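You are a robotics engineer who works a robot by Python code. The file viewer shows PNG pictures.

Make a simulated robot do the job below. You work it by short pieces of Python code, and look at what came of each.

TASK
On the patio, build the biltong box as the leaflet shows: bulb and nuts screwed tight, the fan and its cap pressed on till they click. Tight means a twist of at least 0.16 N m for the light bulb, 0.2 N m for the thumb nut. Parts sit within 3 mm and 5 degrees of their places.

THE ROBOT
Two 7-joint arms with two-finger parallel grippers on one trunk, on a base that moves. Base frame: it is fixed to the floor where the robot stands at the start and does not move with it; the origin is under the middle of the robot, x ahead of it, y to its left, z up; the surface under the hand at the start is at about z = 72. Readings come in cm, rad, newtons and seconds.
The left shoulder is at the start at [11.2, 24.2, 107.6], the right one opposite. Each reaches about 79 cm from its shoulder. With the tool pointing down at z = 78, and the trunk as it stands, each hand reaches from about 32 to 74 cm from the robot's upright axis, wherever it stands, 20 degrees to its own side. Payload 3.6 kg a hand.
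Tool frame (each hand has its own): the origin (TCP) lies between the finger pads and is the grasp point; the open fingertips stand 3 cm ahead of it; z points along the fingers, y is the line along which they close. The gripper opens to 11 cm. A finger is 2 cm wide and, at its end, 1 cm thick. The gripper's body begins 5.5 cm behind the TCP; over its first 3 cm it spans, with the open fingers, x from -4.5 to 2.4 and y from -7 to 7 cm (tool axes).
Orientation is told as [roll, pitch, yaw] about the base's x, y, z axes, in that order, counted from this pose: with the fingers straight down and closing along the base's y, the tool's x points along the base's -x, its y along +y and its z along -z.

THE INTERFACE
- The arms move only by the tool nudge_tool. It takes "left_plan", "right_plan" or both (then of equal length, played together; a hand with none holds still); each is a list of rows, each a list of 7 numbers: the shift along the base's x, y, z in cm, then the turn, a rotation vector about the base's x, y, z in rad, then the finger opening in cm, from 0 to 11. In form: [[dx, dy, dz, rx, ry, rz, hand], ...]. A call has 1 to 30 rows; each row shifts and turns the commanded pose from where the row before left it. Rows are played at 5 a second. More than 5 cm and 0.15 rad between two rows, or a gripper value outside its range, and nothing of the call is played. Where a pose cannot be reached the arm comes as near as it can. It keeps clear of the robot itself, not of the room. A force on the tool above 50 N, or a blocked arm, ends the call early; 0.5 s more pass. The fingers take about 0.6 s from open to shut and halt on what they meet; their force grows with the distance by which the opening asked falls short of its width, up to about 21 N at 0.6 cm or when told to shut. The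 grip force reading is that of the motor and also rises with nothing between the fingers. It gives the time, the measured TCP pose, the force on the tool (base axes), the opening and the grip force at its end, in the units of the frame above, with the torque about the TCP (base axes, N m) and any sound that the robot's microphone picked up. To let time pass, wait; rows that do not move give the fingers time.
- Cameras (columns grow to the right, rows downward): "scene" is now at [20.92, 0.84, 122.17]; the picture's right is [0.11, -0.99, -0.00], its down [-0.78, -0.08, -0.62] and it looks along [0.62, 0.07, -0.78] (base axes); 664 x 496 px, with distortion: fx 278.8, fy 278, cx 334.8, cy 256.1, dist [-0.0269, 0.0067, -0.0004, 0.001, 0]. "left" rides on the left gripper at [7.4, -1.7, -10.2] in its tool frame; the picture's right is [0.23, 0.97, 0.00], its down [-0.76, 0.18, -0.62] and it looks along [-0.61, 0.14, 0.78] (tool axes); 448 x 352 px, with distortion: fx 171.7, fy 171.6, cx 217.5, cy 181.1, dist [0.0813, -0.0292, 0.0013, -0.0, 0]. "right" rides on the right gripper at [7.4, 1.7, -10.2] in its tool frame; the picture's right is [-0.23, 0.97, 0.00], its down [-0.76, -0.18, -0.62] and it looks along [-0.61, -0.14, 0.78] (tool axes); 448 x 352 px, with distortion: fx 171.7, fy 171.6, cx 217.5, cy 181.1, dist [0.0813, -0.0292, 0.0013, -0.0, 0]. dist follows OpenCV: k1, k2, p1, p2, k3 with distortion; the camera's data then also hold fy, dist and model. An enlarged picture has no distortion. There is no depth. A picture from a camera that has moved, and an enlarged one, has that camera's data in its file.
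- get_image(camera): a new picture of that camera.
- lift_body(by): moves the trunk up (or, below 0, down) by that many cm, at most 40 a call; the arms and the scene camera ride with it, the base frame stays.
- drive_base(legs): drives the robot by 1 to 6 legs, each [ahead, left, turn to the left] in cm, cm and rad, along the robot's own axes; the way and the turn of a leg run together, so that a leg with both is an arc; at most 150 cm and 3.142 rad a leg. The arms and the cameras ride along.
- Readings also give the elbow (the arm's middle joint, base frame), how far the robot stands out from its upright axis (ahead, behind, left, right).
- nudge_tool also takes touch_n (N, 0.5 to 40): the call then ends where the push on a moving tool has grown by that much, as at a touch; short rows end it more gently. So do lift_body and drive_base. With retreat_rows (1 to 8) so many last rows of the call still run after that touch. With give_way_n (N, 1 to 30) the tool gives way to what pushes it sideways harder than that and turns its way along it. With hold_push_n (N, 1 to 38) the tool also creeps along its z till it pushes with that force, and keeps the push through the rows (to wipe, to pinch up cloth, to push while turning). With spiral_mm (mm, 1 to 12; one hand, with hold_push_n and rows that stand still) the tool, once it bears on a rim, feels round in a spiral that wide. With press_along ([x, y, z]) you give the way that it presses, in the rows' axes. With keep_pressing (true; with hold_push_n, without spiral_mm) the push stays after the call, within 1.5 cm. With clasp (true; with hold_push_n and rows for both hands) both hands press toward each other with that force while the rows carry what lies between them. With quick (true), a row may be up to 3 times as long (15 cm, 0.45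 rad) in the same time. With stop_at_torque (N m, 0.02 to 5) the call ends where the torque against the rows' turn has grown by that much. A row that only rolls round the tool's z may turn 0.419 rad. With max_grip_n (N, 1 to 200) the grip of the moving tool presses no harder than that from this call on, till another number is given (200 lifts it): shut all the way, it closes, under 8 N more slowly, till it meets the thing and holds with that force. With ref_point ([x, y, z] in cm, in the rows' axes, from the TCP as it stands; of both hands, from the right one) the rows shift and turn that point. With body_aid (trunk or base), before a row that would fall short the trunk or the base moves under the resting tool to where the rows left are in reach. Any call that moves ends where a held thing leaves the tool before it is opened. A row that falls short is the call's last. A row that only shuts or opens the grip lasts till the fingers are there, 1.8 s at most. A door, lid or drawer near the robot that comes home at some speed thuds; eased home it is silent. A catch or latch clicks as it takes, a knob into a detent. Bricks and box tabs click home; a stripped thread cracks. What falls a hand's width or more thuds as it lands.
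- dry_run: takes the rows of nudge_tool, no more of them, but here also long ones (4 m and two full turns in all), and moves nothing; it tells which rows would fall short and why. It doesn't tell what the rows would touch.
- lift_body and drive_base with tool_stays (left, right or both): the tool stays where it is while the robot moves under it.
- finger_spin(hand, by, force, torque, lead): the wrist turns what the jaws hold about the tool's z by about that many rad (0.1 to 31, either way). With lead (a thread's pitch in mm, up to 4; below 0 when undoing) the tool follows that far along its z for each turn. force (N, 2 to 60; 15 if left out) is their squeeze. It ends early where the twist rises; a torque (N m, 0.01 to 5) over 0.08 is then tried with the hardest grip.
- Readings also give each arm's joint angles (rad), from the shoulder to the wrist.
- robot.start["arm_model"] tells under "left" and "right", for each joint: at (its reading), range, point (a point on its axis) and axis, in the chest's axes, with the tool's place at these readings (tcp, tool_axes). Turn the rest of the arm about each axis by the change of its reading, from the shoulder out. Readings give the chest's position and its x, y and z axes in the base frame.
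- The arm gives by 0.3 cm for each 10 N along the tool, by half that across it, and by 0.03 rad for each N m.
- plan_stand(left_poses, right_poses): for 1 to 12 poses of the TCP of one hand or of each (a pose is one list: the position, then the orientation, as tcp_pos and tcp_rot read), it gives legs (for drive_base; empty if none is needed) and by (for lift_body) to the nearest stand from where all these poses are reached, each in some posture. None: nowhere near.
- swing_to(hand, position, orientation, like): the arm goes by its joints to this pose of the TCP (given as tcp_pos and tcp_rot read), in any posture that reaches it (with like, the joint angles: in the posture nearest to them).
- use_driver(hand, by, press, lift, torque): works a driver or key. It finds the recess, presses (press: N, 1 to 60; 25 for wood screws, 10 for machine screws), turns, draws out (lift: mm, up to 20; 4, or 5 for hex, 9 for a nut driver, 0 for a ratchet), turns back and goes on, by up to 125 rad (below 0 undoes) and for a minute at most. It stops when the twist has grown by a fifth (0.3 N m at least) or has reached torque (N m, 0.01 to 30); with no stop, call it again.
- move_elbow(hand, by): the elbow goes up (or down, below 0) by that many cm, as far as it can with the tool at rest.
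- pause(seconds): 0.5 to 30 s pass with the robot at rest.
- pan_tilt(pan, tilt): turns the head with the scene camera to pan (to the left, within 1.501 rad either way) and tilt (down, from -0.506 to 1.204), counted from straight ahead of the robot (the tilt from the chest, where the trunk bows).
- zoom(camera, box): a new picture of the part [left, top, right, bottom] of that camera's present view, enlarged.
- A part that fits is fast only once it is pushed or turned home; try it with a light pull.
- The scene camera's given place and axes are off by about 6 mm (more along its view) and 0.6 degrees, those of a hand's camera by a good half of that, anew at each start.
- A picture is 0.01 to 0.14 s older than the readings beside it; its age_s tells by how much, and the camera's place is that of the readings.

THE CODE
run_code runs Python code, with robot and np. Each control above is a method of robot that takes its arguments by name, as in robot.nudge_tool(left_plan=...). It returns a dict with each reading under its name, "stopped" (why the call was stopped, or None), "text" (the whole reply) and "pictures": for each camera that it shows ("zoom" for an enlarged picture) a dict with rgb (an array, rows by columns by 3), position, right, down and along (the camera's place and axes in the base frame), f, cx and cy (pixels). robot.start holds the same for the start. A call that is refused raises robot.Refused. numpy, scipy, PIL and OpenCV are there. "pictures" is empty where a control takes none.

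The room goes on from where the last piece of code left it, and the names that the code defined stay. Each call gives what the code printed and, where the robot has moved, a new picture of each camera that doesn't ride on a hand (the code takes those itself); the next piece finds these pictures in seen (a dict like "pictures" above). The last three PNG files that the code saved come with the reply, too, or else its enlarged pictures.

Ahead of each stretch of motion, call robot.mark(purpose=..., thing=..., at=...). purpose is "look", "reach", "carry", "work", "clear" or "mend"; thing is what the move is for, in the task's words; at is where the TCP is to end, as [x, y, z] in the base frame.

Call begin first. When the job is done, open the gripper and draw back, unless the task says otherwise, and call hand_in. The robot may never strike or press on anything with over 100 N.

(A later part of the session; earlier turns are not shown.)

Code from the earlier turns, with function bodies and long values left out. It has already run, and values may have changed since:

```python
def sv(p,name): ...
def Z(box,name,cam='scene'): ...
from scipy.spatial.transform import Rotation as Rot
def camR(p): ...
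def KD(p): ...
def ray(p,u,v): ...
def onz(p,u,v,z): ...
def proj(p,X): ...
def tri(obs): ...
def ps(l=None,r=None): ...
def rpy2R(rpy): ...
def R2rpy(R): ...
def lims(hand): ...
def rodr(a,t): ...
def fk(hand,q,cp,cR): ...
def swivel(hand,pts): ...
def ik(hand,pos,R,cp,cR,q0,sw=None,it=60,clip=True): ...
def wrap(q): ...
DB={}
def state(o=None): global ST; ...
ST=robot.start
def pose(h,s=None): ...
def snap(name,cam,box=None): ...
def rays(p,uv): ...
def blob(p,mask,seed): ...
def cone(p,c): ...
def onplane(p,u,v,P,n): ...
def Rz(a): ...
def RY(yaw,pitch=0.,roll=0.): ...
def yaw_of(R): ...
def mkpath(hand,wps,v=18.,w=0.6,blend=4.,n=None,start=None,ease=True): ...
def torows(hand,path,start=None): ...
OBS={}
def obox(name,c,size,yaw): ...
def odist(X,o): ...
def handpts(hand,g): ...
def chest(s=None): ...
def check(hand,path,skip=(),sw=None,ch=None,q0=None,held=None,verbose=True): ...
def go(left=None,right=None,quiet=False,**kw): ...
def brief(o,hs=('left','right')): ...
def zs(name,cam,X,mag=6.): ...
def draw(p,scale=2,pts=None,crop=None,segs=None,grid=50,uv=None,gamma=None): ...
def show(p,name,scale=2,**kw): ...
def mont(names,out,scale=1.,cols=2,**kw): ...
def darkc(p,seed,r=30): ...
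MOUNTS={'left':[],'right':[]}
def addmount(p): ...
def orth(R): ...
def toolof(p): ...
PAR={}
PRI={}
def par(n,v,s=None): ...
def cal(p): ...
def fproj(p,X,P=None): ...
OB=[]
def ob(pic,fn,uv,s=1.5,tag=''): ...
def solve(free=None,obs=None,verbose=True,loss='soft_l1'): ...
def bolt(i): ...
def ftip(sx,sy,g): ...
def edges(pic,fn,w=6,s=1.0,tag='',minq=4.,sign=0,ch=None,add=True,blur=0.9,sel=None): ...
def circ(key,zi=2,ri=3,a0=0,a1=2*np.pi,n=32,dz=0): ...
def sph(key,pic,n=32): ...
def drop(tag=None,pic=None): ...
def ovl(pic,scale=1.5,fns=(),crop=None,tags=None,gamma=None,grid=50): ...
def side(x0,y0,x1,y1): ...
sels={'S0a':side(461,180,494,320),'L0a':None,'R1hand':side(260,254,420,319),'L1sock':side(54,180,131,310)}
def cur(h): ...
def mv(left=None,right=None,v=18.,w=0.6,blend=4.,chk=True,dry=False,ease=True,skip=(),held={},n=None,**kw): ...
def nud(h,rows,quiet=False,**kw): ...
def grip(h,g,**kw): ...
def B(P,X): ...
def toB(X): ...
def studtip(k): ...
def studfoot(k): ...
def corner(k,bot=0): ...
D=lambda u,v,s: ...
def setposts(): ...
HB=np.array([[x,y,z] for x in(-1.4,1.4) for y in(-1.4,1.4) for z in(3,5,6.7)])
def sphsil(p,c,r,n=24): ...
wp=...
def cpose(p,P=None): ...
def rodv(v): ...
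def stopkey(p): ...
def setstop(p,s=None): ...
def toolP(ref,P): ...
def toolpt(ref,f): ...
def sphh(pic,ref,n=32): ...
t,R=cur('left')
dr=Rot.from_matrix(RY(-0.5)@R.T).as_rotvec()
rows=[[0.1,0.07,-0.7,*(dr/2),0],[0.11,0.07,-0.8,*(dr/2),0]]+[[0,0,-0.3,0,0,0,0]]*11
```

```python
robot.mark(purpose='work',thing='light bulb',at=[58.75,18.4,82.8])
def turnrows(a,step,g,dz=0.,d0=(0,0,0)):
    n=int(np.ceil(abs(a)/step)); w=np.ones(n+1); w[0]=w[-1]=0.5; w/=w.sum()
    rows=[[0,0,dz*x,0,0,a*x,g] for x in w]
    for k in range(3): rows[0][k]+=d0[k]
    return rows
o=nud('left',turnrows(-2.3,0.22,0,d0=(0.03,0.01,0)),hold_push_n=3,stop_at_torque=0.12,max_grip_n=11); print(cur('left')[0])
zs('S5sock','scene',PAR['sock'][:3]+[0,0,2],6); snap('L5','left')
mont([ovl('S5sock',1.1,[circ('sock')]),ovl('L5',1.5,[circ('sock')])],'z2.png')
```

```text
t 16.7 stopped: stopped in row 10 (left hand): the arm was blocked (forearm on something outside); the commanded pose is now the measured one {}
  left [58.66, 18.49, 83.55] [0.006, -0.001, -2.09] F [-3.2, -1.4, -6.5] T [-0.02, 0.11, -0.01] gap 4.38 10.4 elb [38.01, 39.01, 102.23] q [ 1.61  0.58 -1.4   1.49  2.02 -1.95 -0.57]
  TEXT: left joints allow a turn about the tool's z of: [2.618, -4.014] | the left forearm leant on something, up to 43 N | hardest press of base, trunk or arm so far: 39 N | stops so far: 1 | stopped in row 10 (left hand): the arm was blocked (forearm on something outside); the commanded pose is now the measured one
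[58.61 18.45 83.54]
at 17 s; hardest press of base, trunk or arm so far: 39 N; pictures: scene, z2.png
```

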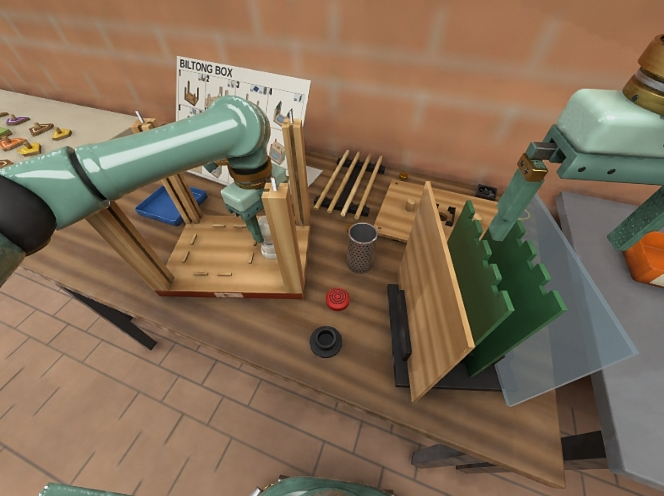

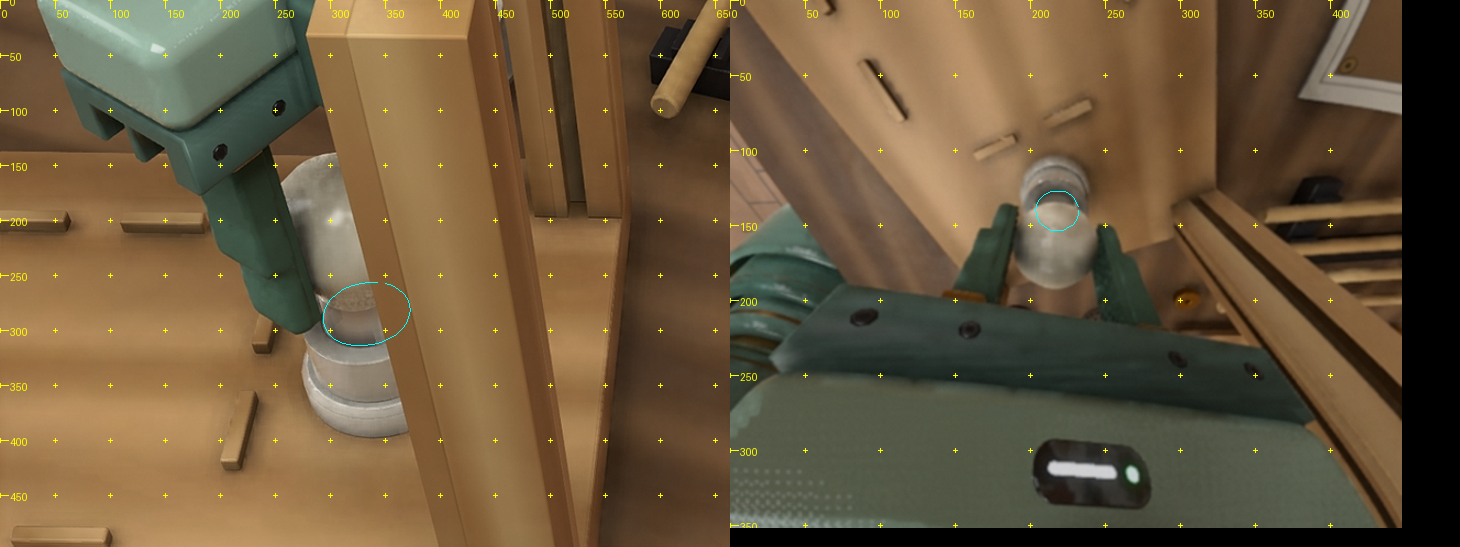

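```python
q=np.array(ST['left_joint angles']); t,R,pts,ax=fk('left',q,*chest()); print(pts,swivel('left',pts))
for nm,(a,b) in dict(e_w=(3,5),e_4=(3,4),p4_w=(4,5)).items():
    X=np.linspace(pts[a],pts[b],40); print(nm,{k:round(odist(X,OBS[k]).min(),2) for k in('FL','FLs','FR','FRs','BR')})
for sw in (1.5,1.7,1.9,2.1,2.3):
    q2,e,p2=ik('left',t,R,*chest(),q,sw); X=np.vstack([np.linspace(p2[3],p2[4],20),np.linspace(p2[4],p2[5],20)])
    print(sw,q2,p2[3],{k:round(odist(X,OBS[k]).min(),2) for k in('FL','FLs','FR','FRs')})
```

```text
[[ 11.14  17.38 107.73]
 [ 11.14  24.18 107.73]
 [ 18.75  29.35 106.  ]
 [ 38.16  39.03 102.12]
 [ 46.22  33.69 101.89]
 [ 58.6   18.54 102.58]
 [ 58.63  18.51  97.08]] 1.4108758979699276
e_w {'FL': np.float64(4.93), 'FLs': np.float64(5.43), 'FR': np.float64(9.43), 'FRs': np.float64(10.93), 'BR': np.float64(9.28)}
e_4 {'FL': np.float64(3.6), 'FLs': np.float64(3.84), 'FR': np.float64(20.79), 'FRs': np.float64(22.1), 'BR': np.float64(27.68)}
p4_w {'FL': np.float64(3.78), 'FLs': np.float64(4.12), 'FR': np.float64(9.53), 'FRs': np.float64(11.01), 'BR': np.float64(9.28)}
1.5 [ 1.68  0.59 -1.5   1.49  2.04 -1.86 -0.6 ] [ 38.35  39.19 103.71] {'FL': np.float64(4.63), 'FLs': np.float64(4.19), 'FR': np.float64(9.57), 'FRs': np.float64(11.01)}
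1.7 [ 1.83  0.59 -1.74  1.49  2.09 -1.67 -0.68] [ 38.72  39.04 107.32] {'FL': np.float64(7.3), 'FLs': np.float64(6.19), 'FR': np.float64(9.57), 'FRs': np.float64(11.01)}
1.9 [ 1.98  0.55 -1.97  1.49  2.16 -1.49 -0.77] [ 39.    38.18 110.83] {'FL': np.float64(10.04), 'FLs': np.float64(8.83), 'FR': np.float64(9.57), 'FRs': np.float64(11.01)}
2.1 [ 2.11  0.49 -2.19  1.49  2.26 -1.32 -0.86] [ 39.18  36.64 114.11] {'FL': np.float64(12.53), 'FLs': np.float64(11.57), 'FR': np.float64(9.57), 'FRs': np.float64(11.01)}
2.3 [ 2.22  0.4  -2.39  1.49  2.38 -1.16 -0.98] [ 39.23  34.48 117.03] {'FL': np.float64(14.69), 'FLs': np.float64(14.1), 'FR': np.float64(9.57), 'FRs': np.float64(11.01)}
at 17 s; hardest press of base, trunk or arm so far: 39 N; pictures: none, as the robot has not moved
```

```python
robot.mark(purpose='mend',thing='light bulb',at=[58.65,18.45,83.55])
o=grip('left',5.8)
o=robot.move_elbow(hand='left',by=13); state(o); brief(o,['left']); print(cur('left')[0])
zs('S6sock','scene',PAR['sock'][:3]+[0,0,2],6); zs('L6sock','left',PAR['sock'][:3]+[0,0,2],3)
mont([ovl('S6sock',1.1,[circ('sock')]),ovl('L6sock',1.5,[circ('sock'),circ('sock',ri=4)])],'z2.png')
```

```text
t 17.9 stopped: None {}
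  left [58.82, 18.35, 83.58] [0.007, -0.001, -2.091] F [0.0, -0.6, -0.1] T [-0.01, 0.02, 0.0] gap 5.76 0.0 elb [38.19, 39.21, 101.95] q [ 1.61  0.59 -1.39  1.49  2.02 -1.95 -0.57]
  TEXT: left joints allow a turn about the tool's z of: [2.618, -4.014] | the left forearm leant on something, up to 35 N | hardest press of base, trunk or arm so far: 39 N | stops so far: 1
t 19.5 stopped: None {}
  left [58.82, 18.35, 83.55] [0.006, -0.001, -2.09] F [0.3, -0.5, 0.7] T [0.03, 0.02, -0.01] gap 5.76 0.1 elb [39.39, 35.98, 115.12] q [ 2.16  0.46 -2.27  1.5   2.3  -1.26 -0.9 ]
  TEXT: the left forearm leant on something, up to 9 N | hardest press of base, trunk or arm so far: 39 N | stops so far: 1
[58.69 18.48 83.51]
at 19 s; hardest press of base, trunk or arm so far: 39 N; pictures: scene, z2.png
```

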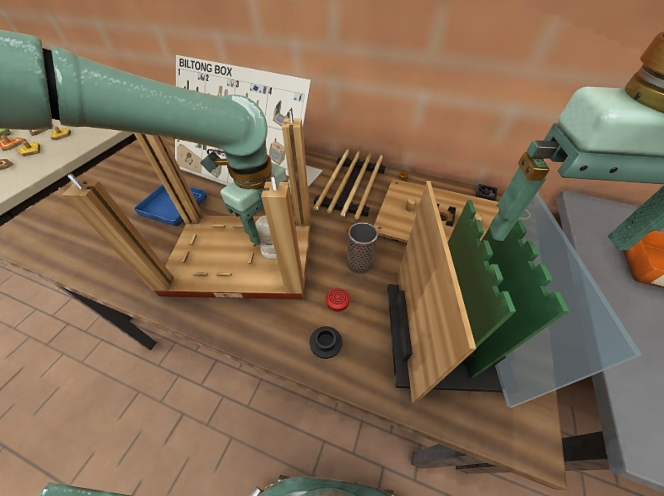

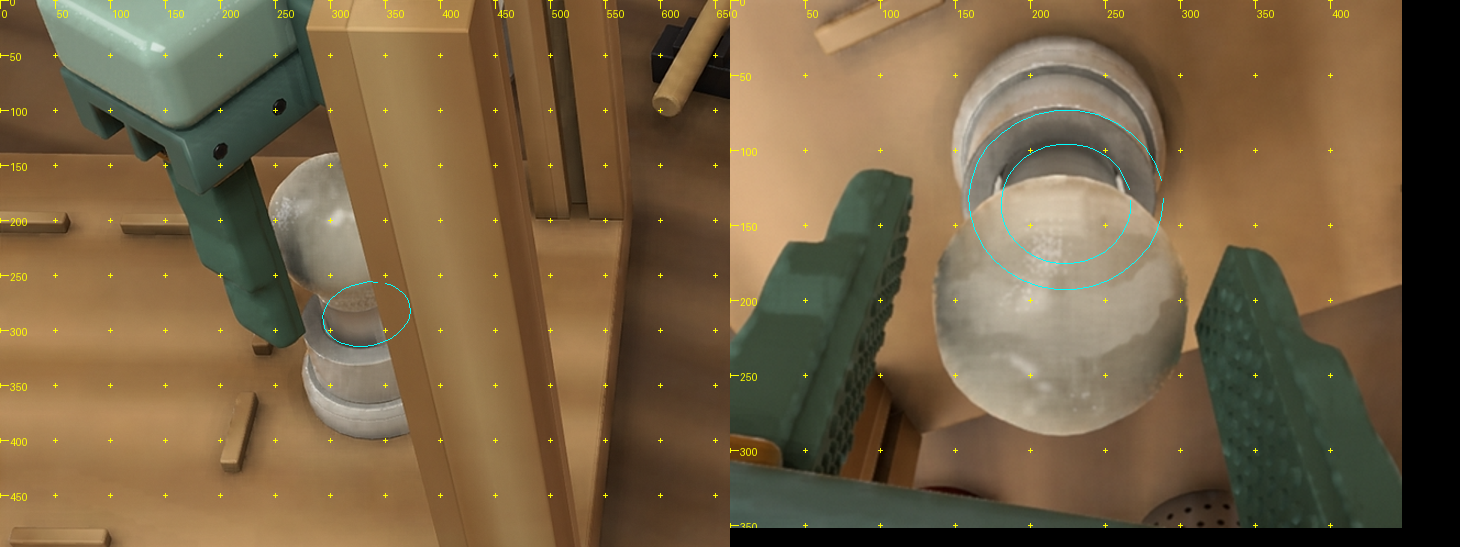

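```python
robot.mark(purpose='work',thing='light bulb',at=[58.72,18.37,83.3])
def goal_rows(h,pos,R,n,g,g_last=None):
    t,R0=cur(h); d=np.array(pos)-t; r=Rot.from_matrix(R@R0.T).as_rotvec()
    w=np.ones(n); 
    if n>2: w[0]=w[-1]=0.6
    w/=w.sum(); return [[*(d*x),*(r*x),g] for x in w]
t,R=cur('left'); d=np.array([58.72,18.37,83.35])-t; tilt=Rot.from_matrix(RY(yaw_of(R))@R.T).as_rotvec()
rows=[[*d,*tilt,5.8]]+turnrows(1.7,0.4,5.8)+[[0,0,0,0,0,0,0]]
o=nud('left',rows,max_grip_n=11); print(cur('left')[0])
```

```text
t 22.6 stopped: None {}
  left [58.81, 18.27, 83.36] [0.0, -0.005, -0.389] F [1.1, 0.8, 1.3] T [-0.01, -0.05, 0.01] gap 4.36 10.6 elb [39.14, 36.88, 113.38] q [ 2.09  0.49 -2.16  1.48  2.24 -1.34  0.85]
  TEXT: left joints allow a turn about the tool's z of: [4.189, -2.269] | hardest press of base, trunk or arm so far: 39 N | stops so far: 1
[58.8  18.27 83.26]
at 23 s; hardest press of base, trunk or arm so far: 39 N; pictures: scene
```

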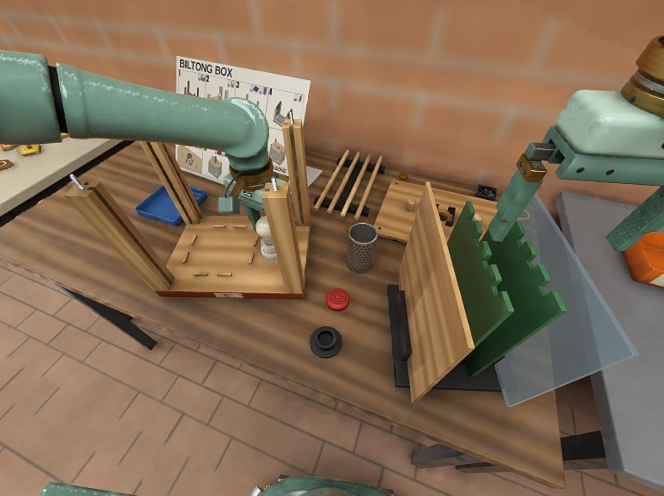

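```python
def stroke(h,a,step,dz,tq,**kw):
    o=nud(h,turnrows(-a,step,0,dz=dz),stop_at_torque=tq,**kw); t,R=cur(h); print('   true',t,round(yaw_of(R),3)); return o
o=stroke('left',2.5,0.26,-0.13,0.1)
```

```text
t 25.2 stopped: None {}
  left [58.5, 18.28, 83.17] [-0.001, -0.008, -2.895] F [-7.1, -0.2, 0.3] T [0.01, 0.1, 0.07] gap 4.36 10.3 elb [39.08, 38.6, 106.76] q [ 1.82  0.58 -1.73  1.48  2.1  -1.69 -1.48]
  TEXT: left joints allow a turn about the tool's z of: [1.571, -4.887] | hardest press of base, trunk or arm so far: 39 N | stops so far: 1
   true [58.62 18.51 83.27] -2.896
at 25 s; hardest press of base, trunk or arm so far: 39 N; pictures: scene
```

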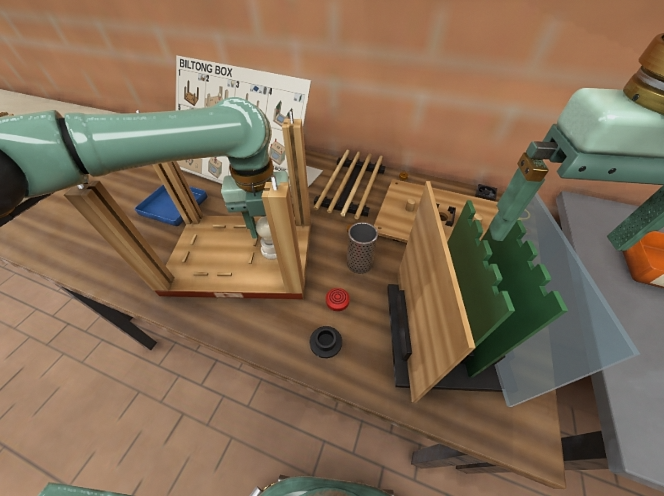

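```python
for h in MOUNTS:
    M=np.array(MOUNTS[h]); print(h,len(M),np.round(Rot.from_rotvec(M[:,3:].mean(0)).as_matrix().T,4).tolist(),M[:,:3].mean(0))
Ms=np.array(MOUNTS['left']); Rm=Rot.from_rotvec(Ms[:,3:].mean(0)).as_matrix(); th=np.arccos(Rm[2,2]); print(th)
def mountR(sg,th):
    c,s=0.9738,0.2274; r=np.array([sg*s,c,0]); a=np.array([-np.sin(th)*c,sg*np.sin(th)*s,np.cos(th)]); r/=np.linalg.norm(r); a/=np.linalg.norm(a)
    return orth(np.c_[r,np.cross(a,r),a])
Mr=np.array(MOUNTS['right']); print(np.arccos(Rot.from_rotvec(Mr[:,3:].mean(0)).as_matrix()[2,2]))
for n in ('L0','L1','L2bulb','L3','L4sock','L5','L6sock'):
    p=DB[n]; R=orth(camR(p))@mountR(1,th).T; t=p['position']-R@np.array([7.401,-1.728,-10.2]); s=p['st']
    tf,Rf,_,_=fk('left',s['left_joint angles'],*chest(s)); print(n,t,'reading-',np.array(s['left_tcp_pos'])-t,'fk-',tf-t,np.round(R2rpy(R)-s['left_tcp_rot'],4).tolist(),np.round(R2rpy(R)-R2rpy(Rf),4).tolist())
```

```text
left 9 [[0.2272, 0.9738, -0.0006], [-0.7611, 0.1772, -0.6239], [-0.6075, 0.1422, 0.7815]] [  7.46  -1.73 -10.23]
right 2 [[-0.2267, 0.974, 0.0005], [-0.7632, -0.1773, -0.6213], [-0.6051, -0.1412, 0.7835]] [  7.42   1.56 -10.19]
0.6737218271268205
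0.670454282055377
L0 [ 41.51  15.77 108.94] reading- [ 0.06 -0.14 -0.04] fk- [-0.06 -0.12 -0.1 ] [0.0007, -0.0013, -0.002] [0.001, 0.0003, -0.0014]
L1 [39.93  4.5  88.04] reading- [ 0.01 -0.16 -0.1 ] fk- [-0.14 -0.03 -0.22] [0.0023, 0.0008, -0.0029] [-0.0004, -0.0002, -0.0005]
L2bulb [40.12  4.28 79.04] reading- [ 0.13  0.05 -0.14] fk- [-0.09  0.09 -0.26] [-0.001, 0.0008, 0.001] [-0.0011, 0.0001, -0.0002]
L3 [58.44 18.31 87.08] reading- [ 0.   -0.04  0.1 ] fk- [-0.03 -0.1  -0.08] [-0.0003, 0.0015, 0.0012] [-0.0013, 0.0026, -0.0003]
L4sock [58.71 18.44 83.62] reading- [-0.06  0.01 -0.1 ] fk- [-0.15 -0.06 -0.2 ] [0.0032, 0.001, -0.0001] [0.0006, 0.0018, 0.0011]
L5 [58.67 18.48 83.59] reading- [-0.01  0.01 -0.04] fk- [ 0.03 -0.04 -0.01] [0.0008, -0.0004, -0.0005] [-0.0009, 0.0001, -0.0002]
L6sock [58.73 18.53 83.55] reading- [ 0.09 -0.18  0.  ] fk- [-0.07 -0.07 -0.02] [-0.0003, 0.0, 0.0004] [-0.0007, 0.0008, -0.0003]
at 25 s; hardest press of base, trunk or arm so far: 39 N; pictures: none, as the robot has not moved
```

```python
MR={'left':mountR(1,0.6732),'right':mountR(-1,0.6732)}; MT={'left':np.array([7.401,-1.728,-10.2]),'right':np.array([7.401,1.728,-10.2])}
def toolof(p):
    p=DB[p] if isinstance(p,str) else p
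    R=orth(camR(p))@MR[p['cam']].T; return p['position']-R@MT[p['cam']],R
def cur(h):
    p=dict(robot.get_image(camera=h)['pictures'][h]); p['cam']=h; return toolof(p)
for p in DB.values(): p.pop('_tool',None)
solve()
zs('S7sock','scene',PAR['sock'][:3]+[0,0,2],6); zs('L7sock','left',PAR['sock'][:3]+[0,0,2],3)
def fit(free,pics=None,tags=None,verbose=True):
    obs=[o for o in OB if (pics is None or o[0] in pics) and (tags is None or o[5].startswith(tags))]; solve(free=free,obs=obs,verbose=verbose)
for n in ('L4sock','L6sock','L7sock'):
    par('bz',[*PAR['sock'][:2],82.1,2.229],[1,1,1,.001])
    for it in range(2):
        edges(n,sph('bz',n),w=6,tag='bz',minq=8); fit(['bz'],[n],'bz',verbose=it==1)
    drop('bz')
mont([ovl('S7sock',1.1,[circ('sock')]),ovl('L7sock',1.5,[circ('sock'),circ('sock',ri=4),sph('bz','L7sock')])],'z2.png'); PAR.pop('bz')
```

```text
scene [0.1125, 0.3181, -0.1796, 0.004, 0.004, -0.0011] +- [0.067, 0.08, 0.103, 0.002, 0.002, 0.001]
left [-0.026, 0.0661, 0.1698, -0.003, 0.0033, 0.0014] +- [0.022, 0.049, 0.091, 0.002, 0.002, 0.001]
right [-0.431, -0.455, 0.6529, 0.0037, 0.0029, -0.0032] +- [0.024, 0.05, 0.09, 0.002, 0.002, 0.002]
bolt [2.307, 4.602, 2.525, -6.39] +- [0.05, 0.016, 0.012, 0.081]
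fing [0.961, 2.977, 0.076] +- [0.028, 0.051, 0.042]
bulb [40.089, 4.258, 77.603, 2.234] +- [0.061, 0.042, 0.104, 0.008]
cap [49.044, 2.972, 73.614] +- [0.126, 0.06, 0.195]
sock [58.68, 18.367, 78.116, 1.403, 2.094] +- [0.075, 0.056, 0.1, 0.01, 0.015]
box [57.964, 25.796, 0.09, 74.429] +- [0.171, 0.115, 0.003, 0.196]
base [10.767, 14.88, 2.23] +- [0.128, 0.065, 0.133]
stud [9.381, 13.37, 24.393, 2.087] +- [0.071, 0.068, 0.139, 0.054]
e_left_83_31_218_0 [0.031, -0.045, 0.044, -0.0, -0.0, -0.0] +- [0.047, 0.043, 0.041, 0.001, 0.001, 0.001]
e_right_84_-40_209_0 [0.021, 0.055, 0.024, 0.0, 0.0, 0.0] +- [0.046, 0.058, 0.042, 0.001, 0.001, 0.001]
e_left_80_9_176_-10 [-0.039, -0.036, -0.041, 0.0, -0.0, 0.0] +- [0.033, 0.032, 0.048, 0.001, 0.001, 0.001]
e_left_80_8_158_-10 [-0.012, 0.08, -0.043, 0.0, 0.0, -0.0] +- [0.038, 0.04, 0.05, 0.001, 0.001, 0.001]
e_left_117_36_174_-10 [0.028, -0.048, 0.035, -0.0, -0.0, -0.0] +- [0.044, 0.043, 0.043, 0.001, 0.001, 0.001]
bulbh [-0.002, -0.02, 1.318] +- [0.058, 0.019, 0.093]
cost 43.1 n 643 bad [('L0a', 'cap', 2.8)]
bz [58.756, 18.405, 82.245, 2.229] +- [0.038, 0.018, 0.058, 0.001]
cost 3.9 n 34 bad []
bz [58.656, 18.49, 82.182, 2.229] +- [0.021, 0.037, 0.058, 0.001]
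cost 6.2 n 33 bad []
bz [58.751, 18.518, 81.998, 2.229] +- [0.036, 0.025, 0.058, 0.001]
cost 6.9 n 33 bad []
at 25 s; hardest press of base, trunk or arm so far: 39 N; pictures: z2.png
```

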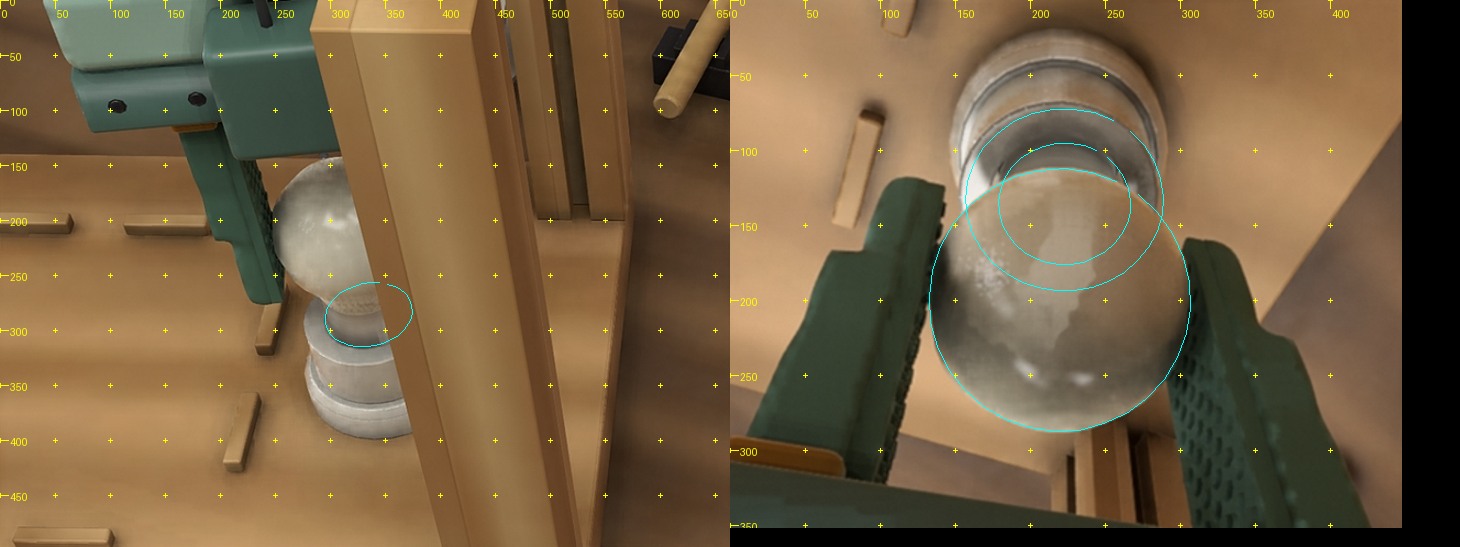

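```python
AX=np.array([58.72,18.45]); zb=82.0
def back(h,pos,yaw,gopen,elb=None,step=0.41):
    o=grip(h,gopen,quiet=True)
    if elb is not None and ST[h+'_elbow'][2]<elb[0]:
        state(robot.move_elbow(hand=h,by=elb[1]-ST[h+'_elbow'][2]))
    t,R=cur(h); y0=yaw_of(R); a=(yaw-y0)%(2*np.pi) if yaw-y0<-1e-3 else yaw-y0
    d=np.array(pos)-t; tilt=Rot.from_matrix(RY(y0)@R.T).as_rotvec()
    n=int(np.ceil(a/step)); rows=[[*d,0,0,0,gopen]] if np.linalg.norm(d)>0.06 else []
    if rows: rows[0][5]=0.14; a-=0.14; n=int(np.ceil(a/step))
    rows+=[[0,0,0,0,0,a/n,gopen]]*n+[[0,0,0,0,0,0,0]]
    return nud(h,rows)
o=back('left',[*AX,zb+1.3],-0.4,5.8,(112,118)); print(cur('left')[0])
if ST['left_elbow'][2]>112.5: o=stroke('left',2.5,0.3,-0.145,0.1)
```

```text
t 30.9 stopped: None {}
  left [59.04, 18.24, 83.35] [0.004, 0.001, -0.398] F [1.1, 0.5, 2.0] T [-0.03, -0.03, 0.02] gap 4.35 10.5 elb [39.5, 36.34, 113.42] q [ 2.1   0.48 -2.17  1.47  2.25 -1.34  0.84]
  TEXT: left joints allow a turn about the tool's z of: [4.189, -2.443] | hardest press of base, trunk or arm so far: 39 N | stops so far: 1
[58.91 18.26 83.36]
t 34.1 stopped: None {}
  left [58.58, 18.22, 83.3] [-0.005, -0.009, -2.902] F [-10.7, 1.6, 1.5] T [0.07, 0.17, 0.0] gap 4.38 9.6 elb [39.02, 38.86, 106.88] q [ 1.83  0.57 -1.74  1.48  2.1  -1.69 -1.48]
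  TEXT: left joints allow a turn about the tool's z of: [1.571, -4.887] | hardest press of base, trunk or arm so far: 39 N | stops so far: 1
   true [58.53 18.34 83.23] -2.901
at 34 s; hardest press of base, trunk or arm so far: 39 N; pictures: scene
```

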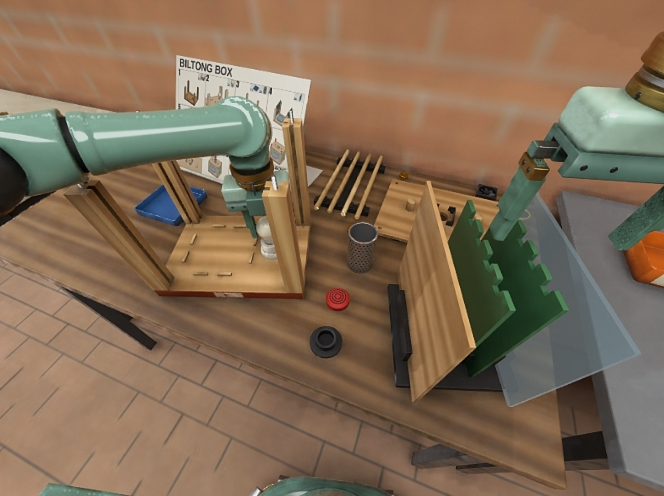

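```python
def back(h,d,a,gopen,elb=None,step=0.41,close=True):
    o=grip(h,gopen,quiet=True)
    if elb is not None and ST[h+'_elbow'][2]<elb[0]:
        state(robot.move_elbow(hand=h,by=elb[1]-ST[h+'_elbow'][2]))
    rows=[[*d,0,0,0.14,gopen]]; a-=0.14; n=int(np.ceil(a/step))
    rows+=[[0,0,0,0,0,a/n,gopen]]*n+([[0,0,0,0,0,0,0]] if close else [])
    return nud(h,rows)
o=back('left',[-0.19,0.15,-0.05],2.5,5.8,(112,118)); print(cur('left')[0])
if ST['left_elbow'][2]>112.5: o=stroke('left',2.5,0.3,-0.145,0.1)
```

```text
t 39.8 stopped: None {}
  left [58.79, 18.32, 83.04] [0.003, 0.001, -0.396] F [-1.9, -2.3, 0.9] T [0.04, -0.03, -0.02] gap 4.37 10.2 elb [39.37, 36.37, 113.53] q [ 2.1   0.48 -2.18  1.48  2.25 -1.33  0.83]
  TEXT: left joints allow a turn about the tool's z of: [4.189, -2.269] | hardest press of base, trunk or arm so far: 39 N | stops so far: 1
[58.6  18.4  83.11]
t 42.2 stopped: None {}
  left [58.84, 18.33, 82.88] [0.001, -0.005, -2.902] F [-2.1, -1.5, -0.7] T [0.01, 0.01, 0.0] gap 4.37 9.9 elb [38.93, 38.7, 106.91] q [ 1.83  0.58 -1.75  1.48  2.1  -1.67 -1.5 ]
  TEXT: left joints allow a turn about the tool's z of: [1.571, -4.887] | hardest press of base, trunk or arm so far: 39 N | stops so far: 1
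   true [58.76 18.46 82.95] -2.901
at 42 s; hardest press of base, trunk or arm so far: 39 N; pictures: scene
```

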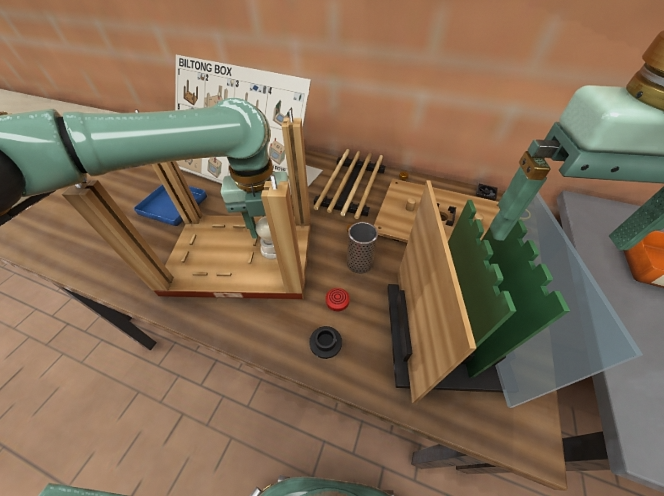

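```python
for k in range(3):
    o=back('left',[0,-0.03 if k==0 else 0,0],2.5,5.8,(112,118))
    if o['stopped'] or ST['left_elbow'][2]<112.5: break
    o=stroke('left',2.5,0.27,-0.145,0.08,max_grip_n=9)
    if o['stopped'] or abs(ST['left_wrist_force'][2])>4 or abs(ST['left_ft_torque'][2])>0.08: break
```

```text
t 47.0 stopped: None {}
  left [58.74, 18.38, 82.83] [0.0, 0.0, -0.394] F [-2.1, 0.7, -0.4] T [-0.01, 0.06, 0.02] gap 4.38 9.2 elb [39.44, 36.73, 112.8] q [ 2.07  0.49 -2.14  1.48  2.22 -1.35  0.86]
  TEXT: left joints allow a turn about the tool's z of: [4.189, -2.269] | hardest press of base, trunk or arm so far: 39 N | stops so far: 1
t 50.0 stopped: None {}
  left [58.79, 18.32, 82.82] [0.0, -0.001, -2.895] F [4.8, 0.8, -0.1] T [0.03, -0.04, -0.03] gap 4.38 9.7 elb [38.95, 39.05, 106.54] q [ 1.81  0.58 -1.72  1.49  2.08 -1.69 -1.48]
  TEXT: left joints allow a turn about the tool's z of: [1.571, -4.887] | hardest press of base, trunk or arm so far: 39 N | stops so far: 1
   true [58.64 18.42 82.62] -2.896
t 55.7 stopped: None {}
  left [58.95, 18.34, 82.85] [0.001, 0.0, -0.399] F [1.0, 0.3, 1.7] T [-0.04, 0.02, 0.01] gap 4.41 8.3 elb [39.46, 36.58, 113.3] q [ 2.1   0.48 -2.18  1.49  2.25 -1.33  0.84]
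  TEXT: left joints allow a turn about the tool's z of: [4.189, -2.269] | hardest press of base, trunk or arm so far: 39 N | stops so far: 1
t 58.3 stopped: None {}
  left [58.67, 18.35, 82.68] [-0.001, -0.006, -2.896] F [-2.1, 1.0, 0.6] T [-0.01, 0.02, 0.01] gap 4.41 8.1 elb [39.06, 38.98, 106.61] q [ 1.83  0.58 -1.75  1.48  2.09 -1.67 -1.49]
  TEXT: left joints allow a turn about the tool's z of: [1.571, -4.887] | hardest press of base, trunk or arm so far: 39 N | stops so far: 1
   true [58.69 18.32 82.79] -2.897
t 63.2 stopped: None {}
  left [58.78, 18.25, 82.66] [0.001, -0.001, -0.393] F [1.3, 0.7, 0.0] T [0.05, -0.04, 0.0] gap 4.35 8.1 elb [39.18, 36.78, 113.05] q [ 2.07  0.49 -2.15  1.48  2.22 -1.34  0.86]
  TEXT: left joints allow a turn about the tool's z of: [4.189, -2.269] | hardest press of base, trunk or arm so far: 39 N | stops so far: 1
t 65.8 stopped: None {}
  left [58.77, 18.3, 82.4] [0.0, -0.001, -2.896] F [1.5, 0.4, 0.0] T [0.0, 0.0, 0.02] gap 4.35 7.7 elb [39.11, 39.15, 106.22] q [ 1.82  0.58 -1.74  1.49  2.08 -1.67 -1.48]
  TEXT: left joints allow a turn about the tool's z of: [1.571, -4.887] | hardest press of base, trunk or arm so far: 39 N | stops so far: 1
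   true [58.71 18.5  82.53] -2.893
at 66 s; hardest press of base, trunk or arm so far: 39 N; pictures: scene
```

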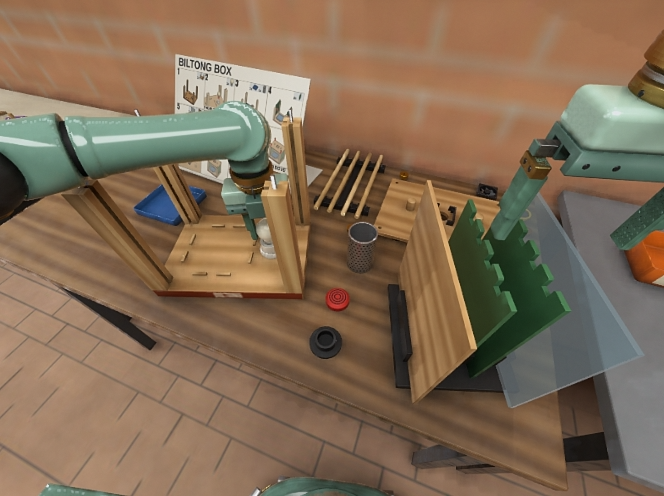

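```python
zs('S8sock','scene',PAR['sock'][:3]+[0,0,2],6); zs('L8sock','left',PAR['sock'][:3]+[0,0,2],3)
for n in ('L8sock',):
    par('bz',[58.72,18.45,81.3,2.229],[1,1,1,.001])
    for it in range(3):
        edges(n,sph('bz',n),w=8,tag='bz',minq=8); fit(['bz'],[n],'bz',verbose=it==2)
    drop('bz')
mont([ovl('S8sock',1.1,[circ('sock'),sph('bz','S8sock')]),ovl('L8sock',1.5,[circ('sock'),circ('sock',ri=4),sph('bz','L8sock')])],'z2.png'); PAR.pop('bz'); print(ST['chest position'],ST['chest axes'],ST['trunk travel left (down, up)'])
```

```text
bz [58.721, 18.512, 81.251, 2.229] +- [0.035, 0.025, 0.057, 0.001]
cost 7.0 n 34 bad []
[9.59, -0.06, 107.93] [[0.9651, 0.0001, -0.2618], [-0.0001, 1.0, 0.0], [0.2618, 0.0001, 0.9651]] [-19.3, 57.0]
at 66 s; hardest press of base, trunk or arm so far: 39 N; pictures: z2.png
```

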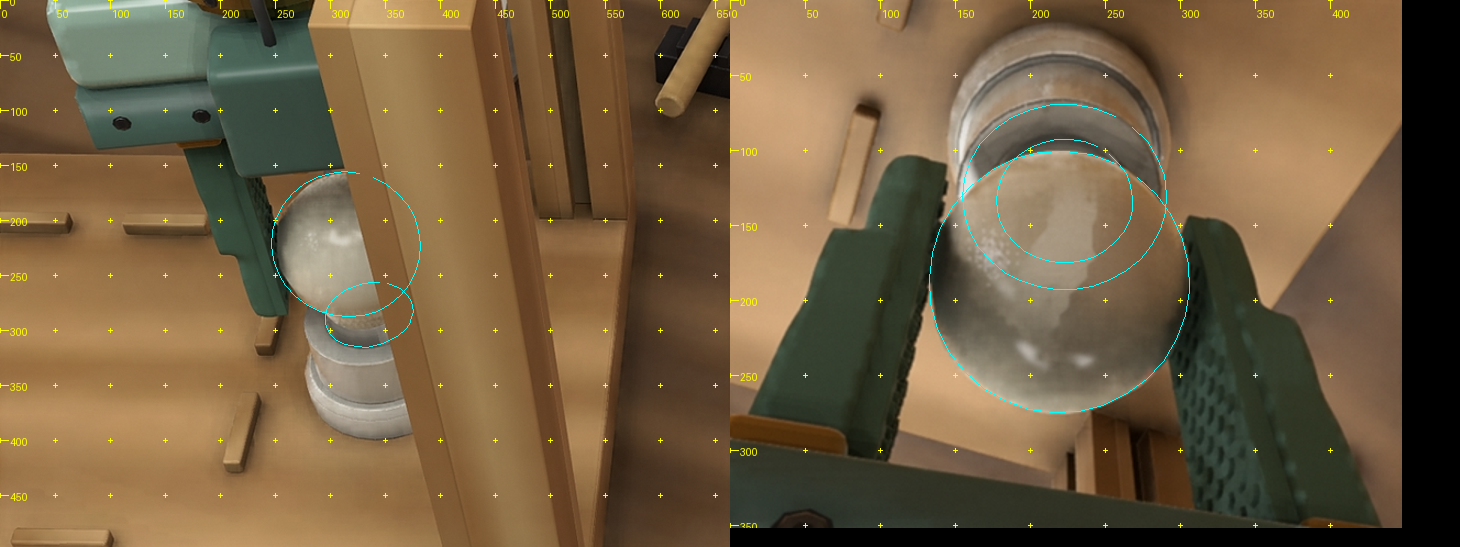

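```python
for k in range(3):
    o=back('left',[0,0,0],2.5,5.8,(112,118))
    if o['stopped'] or ST['left_elbow'][2]<112: break
    o=stroke('left',2.5,0.25,-0.145,0.08,max_grip_n=9)
    if o['stopped'] or abs(ST['left_wrist_force'][2])>4 or abs(ST['left_ft_torque'][2])>0.08: break
```

```text
t 70.6 stopped: None {}
  left [58.63, 18.45, 82.61] [0.006, 0.0, -0.392] F [1.1, 1.0, 2.5] T [-0.05, -0.03, -0.03] gap 4.38 7.4 elb [39.43, 36.51, 113.36] q [ 2.08  0.48 -2.17  1.48  2.23 -1.33  0.85]
  TEXT: left joints allow a turn about the tool's z of: [4.189, -2.269] | hardest press of base, trunk or arm so far: 39 N | stops so far: 1
t 73.7 stopped: stopped in row 10 (left hand): the torque grew by the amount asked; the commanded pose is now the measured one {}
  left [58.73, 18.16, 82.56] [0.009, 0.004, -2.245] F [1.2, -1.9, 0.2] T [-0.05, -0.02, -0.22] gap 4.37 7.1 elb [39.01, 38.8, 107.4] q [ 1.86  0.58 -1.81  1.5   2.08 -1.6  -0.86]
  TEXT: left joints allow a turn about the tool's z of: [2.269, -4.189] | hardest press of base, trunk or arm so far: 39 N | stops so far: 1 | stopped in row 10 (left hand): the torque grew by the amount asked; the commanded pose is now the measured one
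   true [58.52 18.29 82.5 ] -2.246
at 74 s; hardest press of base, trunk or arm so far: 39 N; pictures: scene
```

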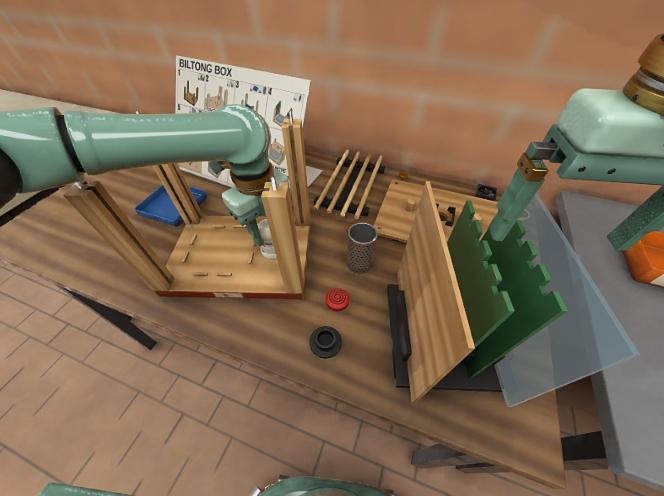

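```python
state(robot.move_elbow(hand='left',by=8)); brief(ST,['left'])
for k in range(8):
    o=nud('left',[[0,0,0,0,0,-0.02,0],[0,0,0,0,0,-0.02,0]],quiet=True,max_grip_n=12)
    print(o['left_tcp_rot'],o['left_wrist_force'],o['left_ft_torque'],o['left_grasp_force'],o['left_elbow'][2],o['stopped'])
    if o['left_ft_torque'][2]>0.24 or o['stopped']: break
```

```text
t 75.0 stopped: None {}
  left [58.73, 18.17, 82.54] [0.009, 0.002, -2.237] F [0.4, -3.3, 0.3] T [-0.13, -0.09, -0.04] gap 4.35 7.3 elb [39.57, 35.08, 115.46] q [ 2.17  0.42 -2.33  1.49  2.31 -1.18 -1.09]
  TEXT: hardest press of base, trunk or arm so far: 39 N | stops so far: 1
[0.01, 0.001, -2.267] [0.8, -3.2, 0.2] [-0.05, 0.02, 0.23] 11.8 114.54 None
[0.007, 0.001, -2.307] [-0.3, -3.2, -0.1] [-0.03, 0.11, 0.23] 12.0 113.8 None
[0.003, -0.001, -2.342] [1.0, -3.3, -1.0] [0.0, -0.02, 0.24] 12.4 112.56 None
[0.008, 0.005, -2.386] [2.3, -2.6, 0.0] [0.03, 0.06, 0.3] 12.4 112.61 None
at 78 s; hardest press of base, trunk or arm so far: 39 N; pictures: scene
```

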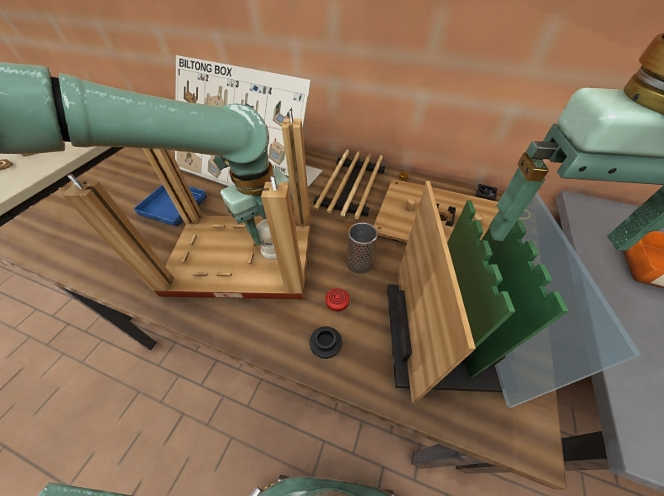

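```python
zs('S9tray','scene',(172,205),6); zs('S9tabs','scene',(220,250),5.5); zs('S9guard','scene',(362,246),6); zs('L9tabs','left',B(PAR,[0,3,0]),1.6)
mont(['S9tray','S9tabs'],'z1.png',1.4); mont([draw(DB['S9guard'],1.3),draw(DB['L9tabs'],1.8)],'z2.png')
```

```text
at 78 s; hardest press of base, trunk or arm so far: 39 N; pictures: z1.png, z2.png
```

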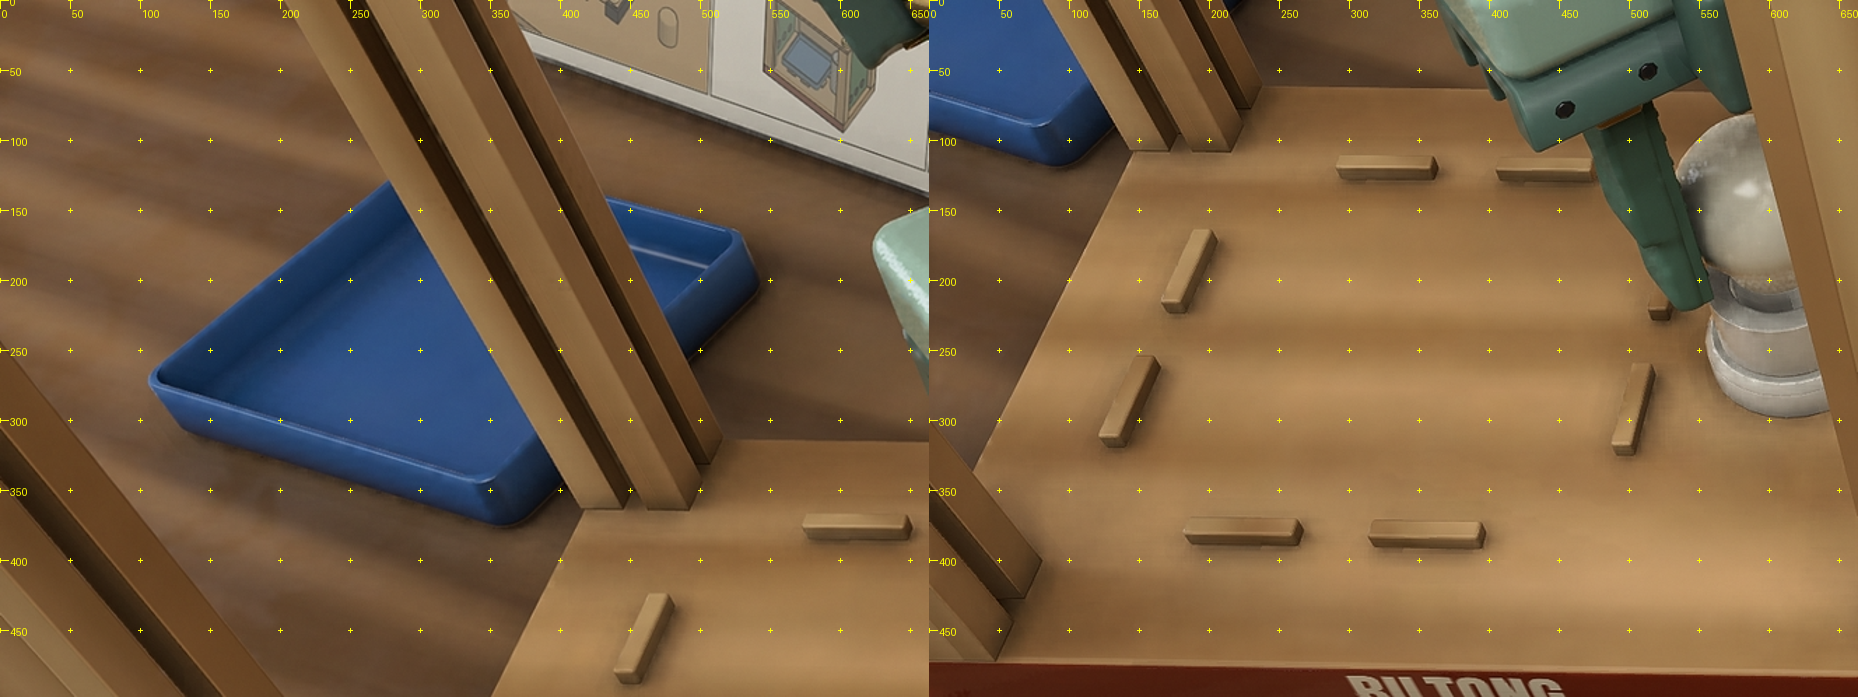

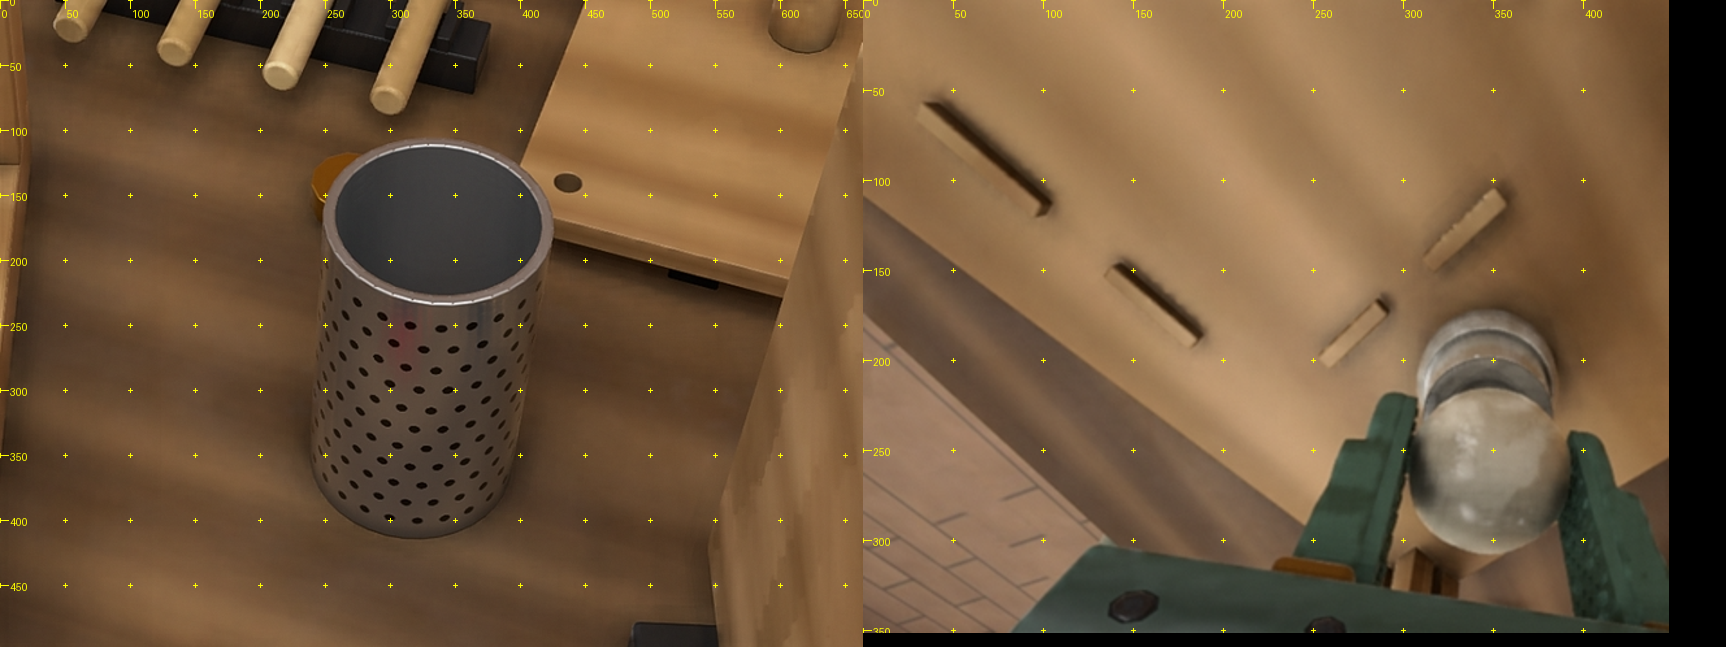

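```python
for k in list(PRI):
    if k.startswith('e_'): PRI[k]=(PRI[k][0],np.array([.08,.08,.08,.0018,.0018,.0018]))
def setstop(p,s=None):
    p=DB[p] if isinstance(p,str) else p
    k=stopkey(p); p['_stop']=k; p['_piv']=toolof(p)[0] if p['cam']!='scene' else np.array(p['position'],float)
    if k not in PAR: par(k,np.zeros(6),s or ([.08,.08,.08,.0018,.0018,.0018] if p['cam']!='scene' else [.05,.05,.05,.001,.001,.001]))
z0=PAR['box'][3]
c=cal('S9tabs')
for nm,uv in dict(backL=[(291,120),(357,121)],backR=[(405,122),(473,123)],frontL=[(182,380),(257,381)],frontR=[(314,382),(391,383)],leftB=[(196,164),(173,215)],leftF=[(154,254),(129,310)],rightF=[(509,260),(495,317)]).items():
    print(nm,[toB(onz(c,*x,z0+0.5)) for x in uv])
c=cal('L9tabs')
for nm,uv in dict(frontL=[(33,62),(98,117)],frontR=[(137,150),(186,190)],rightF=[(256,201),(289,169)],rightB=[(314,147),(353,108)]).items():
    print(nm,[toB(onz(c,*x,z0+0.5)) for x in uv])
c=cal('S9tray')
for z in (74.0,74.4):
    T=[onz(c,*x,z) for x in ((103,274),(352,348),(533,163))]; print(z,T,np.linalg.norm(T[1]-T[0]),np.linalg.norm(T[2]-T[1]),np.arctan2(*(T[2]-T[1])[1::-1]),(T[0]+T[2])/2)
print('tray bottom',[onz(c,*x,72.2) for x in ((130,307),(365,378),(544,204))])
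c=cal('S9guard'); print('guard bottom front',onz(c,318,414,72.2),[ (z,onz(c,336,171,z),np.linalg.norm(onz(c,248,168,z)-onz(c,425,174,z))) for z in (81,82,83)])
```

```text
backL [array([7.05, 8.15, 0.5 ]), array([7.05, 5.24, 0.5 ])]
backR [array([7.02, 3.13, 0.5 ]), array([7.02, 0.14, 0.5 ])]
frontL [array([-6.86,  8.23,  0.5 ]), array([-6.86,  5.36,  0.5 ])]
frontR [array([-6.86,  3.18,  0.5 ]), array([-6.86,  0.24,  0.5 ])]
leftB [array([ 4.35, 11.43,  0.5 ]), array([ 1.45, 11.42,  0.5 ])]
leftF [array([-0.67, 11.47,  0.5 ]), array([-3.55, 11.45,  0.5 ])]
rightF [array([-0.72, -3.01,  0.5 ]), array([-3.64, -3.05,  0.5 ])]
frontL [array([-7.16,  8.29,  0.5 ]), array([-7.13,  5.33,  0.5 ])]
frontR [array([-7.11,  3.23,  0.5 ]), array([-6.99,  0.2 ,  0.5 ])]
rightF [array([-4.12, -3.02,  0.5 ]), array([-1.02, -2.99,  0.5 ])]
rightB [array([ 0.98, -3.05,  0.5 ]), array([ 3.91, -2.97,  0.5 ])]
74.0 [array([69.01, 58.17, 74.  ]), array([65.76, 45.15, 74.  ]), array([78.53, 42.49, 74.  ])] 13.41114425868725 13.048037191043768 -0.20547505706702218 [73.77 50.33 74.  ]
74.4 [array([68.6 , 57.69, 74.4 ]), array([65.38, 44.78, 74.4 ]), array([78.05, 42.14, 74.4 ])] 13.299575694531423 12.939489348564678 -0.20547505706702265 [73.33 49.92 74.4 ]
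tray bottom [array([68.87, 57.89, 72.2 ]), array([65.75, 45.41, 72.2 ]), array([77.77, 42.31, 72.2 ])]
guard bottom front [56.25 -1.23 72.2 ] [(81, array([60.07, -1.  , 81.  ]), np.float64(5.97583026679031)), (82, array([59.11, -0.96, 82.  ]), np.float64(5.830369802437241)), (83, array([58.15, -0.92, 83.  ]), np.float64(5.684909338084173))]
at 78 s; hardest press of base, trunk or arm so far: 39 N; pictures: none, as the robot has not moved
```

```python
robot.mark(purpose='clear',thing='light bulb',at=[56,30,107])
o=grip('left',6,quiet=True)
wp=[([58.7,18.4,88],-2.39,6),([58.5,20,100],-1.3,5),([56,30,107],-0.25,3)]
pp=mv(left=wp,dry=True,w=0.65,v=16)
```

```text
left 21 rows; ik err 0.000 margin [0.32 0.91 0.3  1.01 0.09 0.97 1.87] {'fingers': (4.2, 'BR', 2), 'body': (2.5, 'BR', 2), 'cam': (7.6, 'BR', 1), 'wrist': (2.5, 'BR', 1), 'forearm': (4.2, 'BR', 0), 'upper': (8.3, 'FLs', 0)}
every row is in reach
at 79 s; hardest press of base, trunk or arm so far: 39 N; pictures: scene
```

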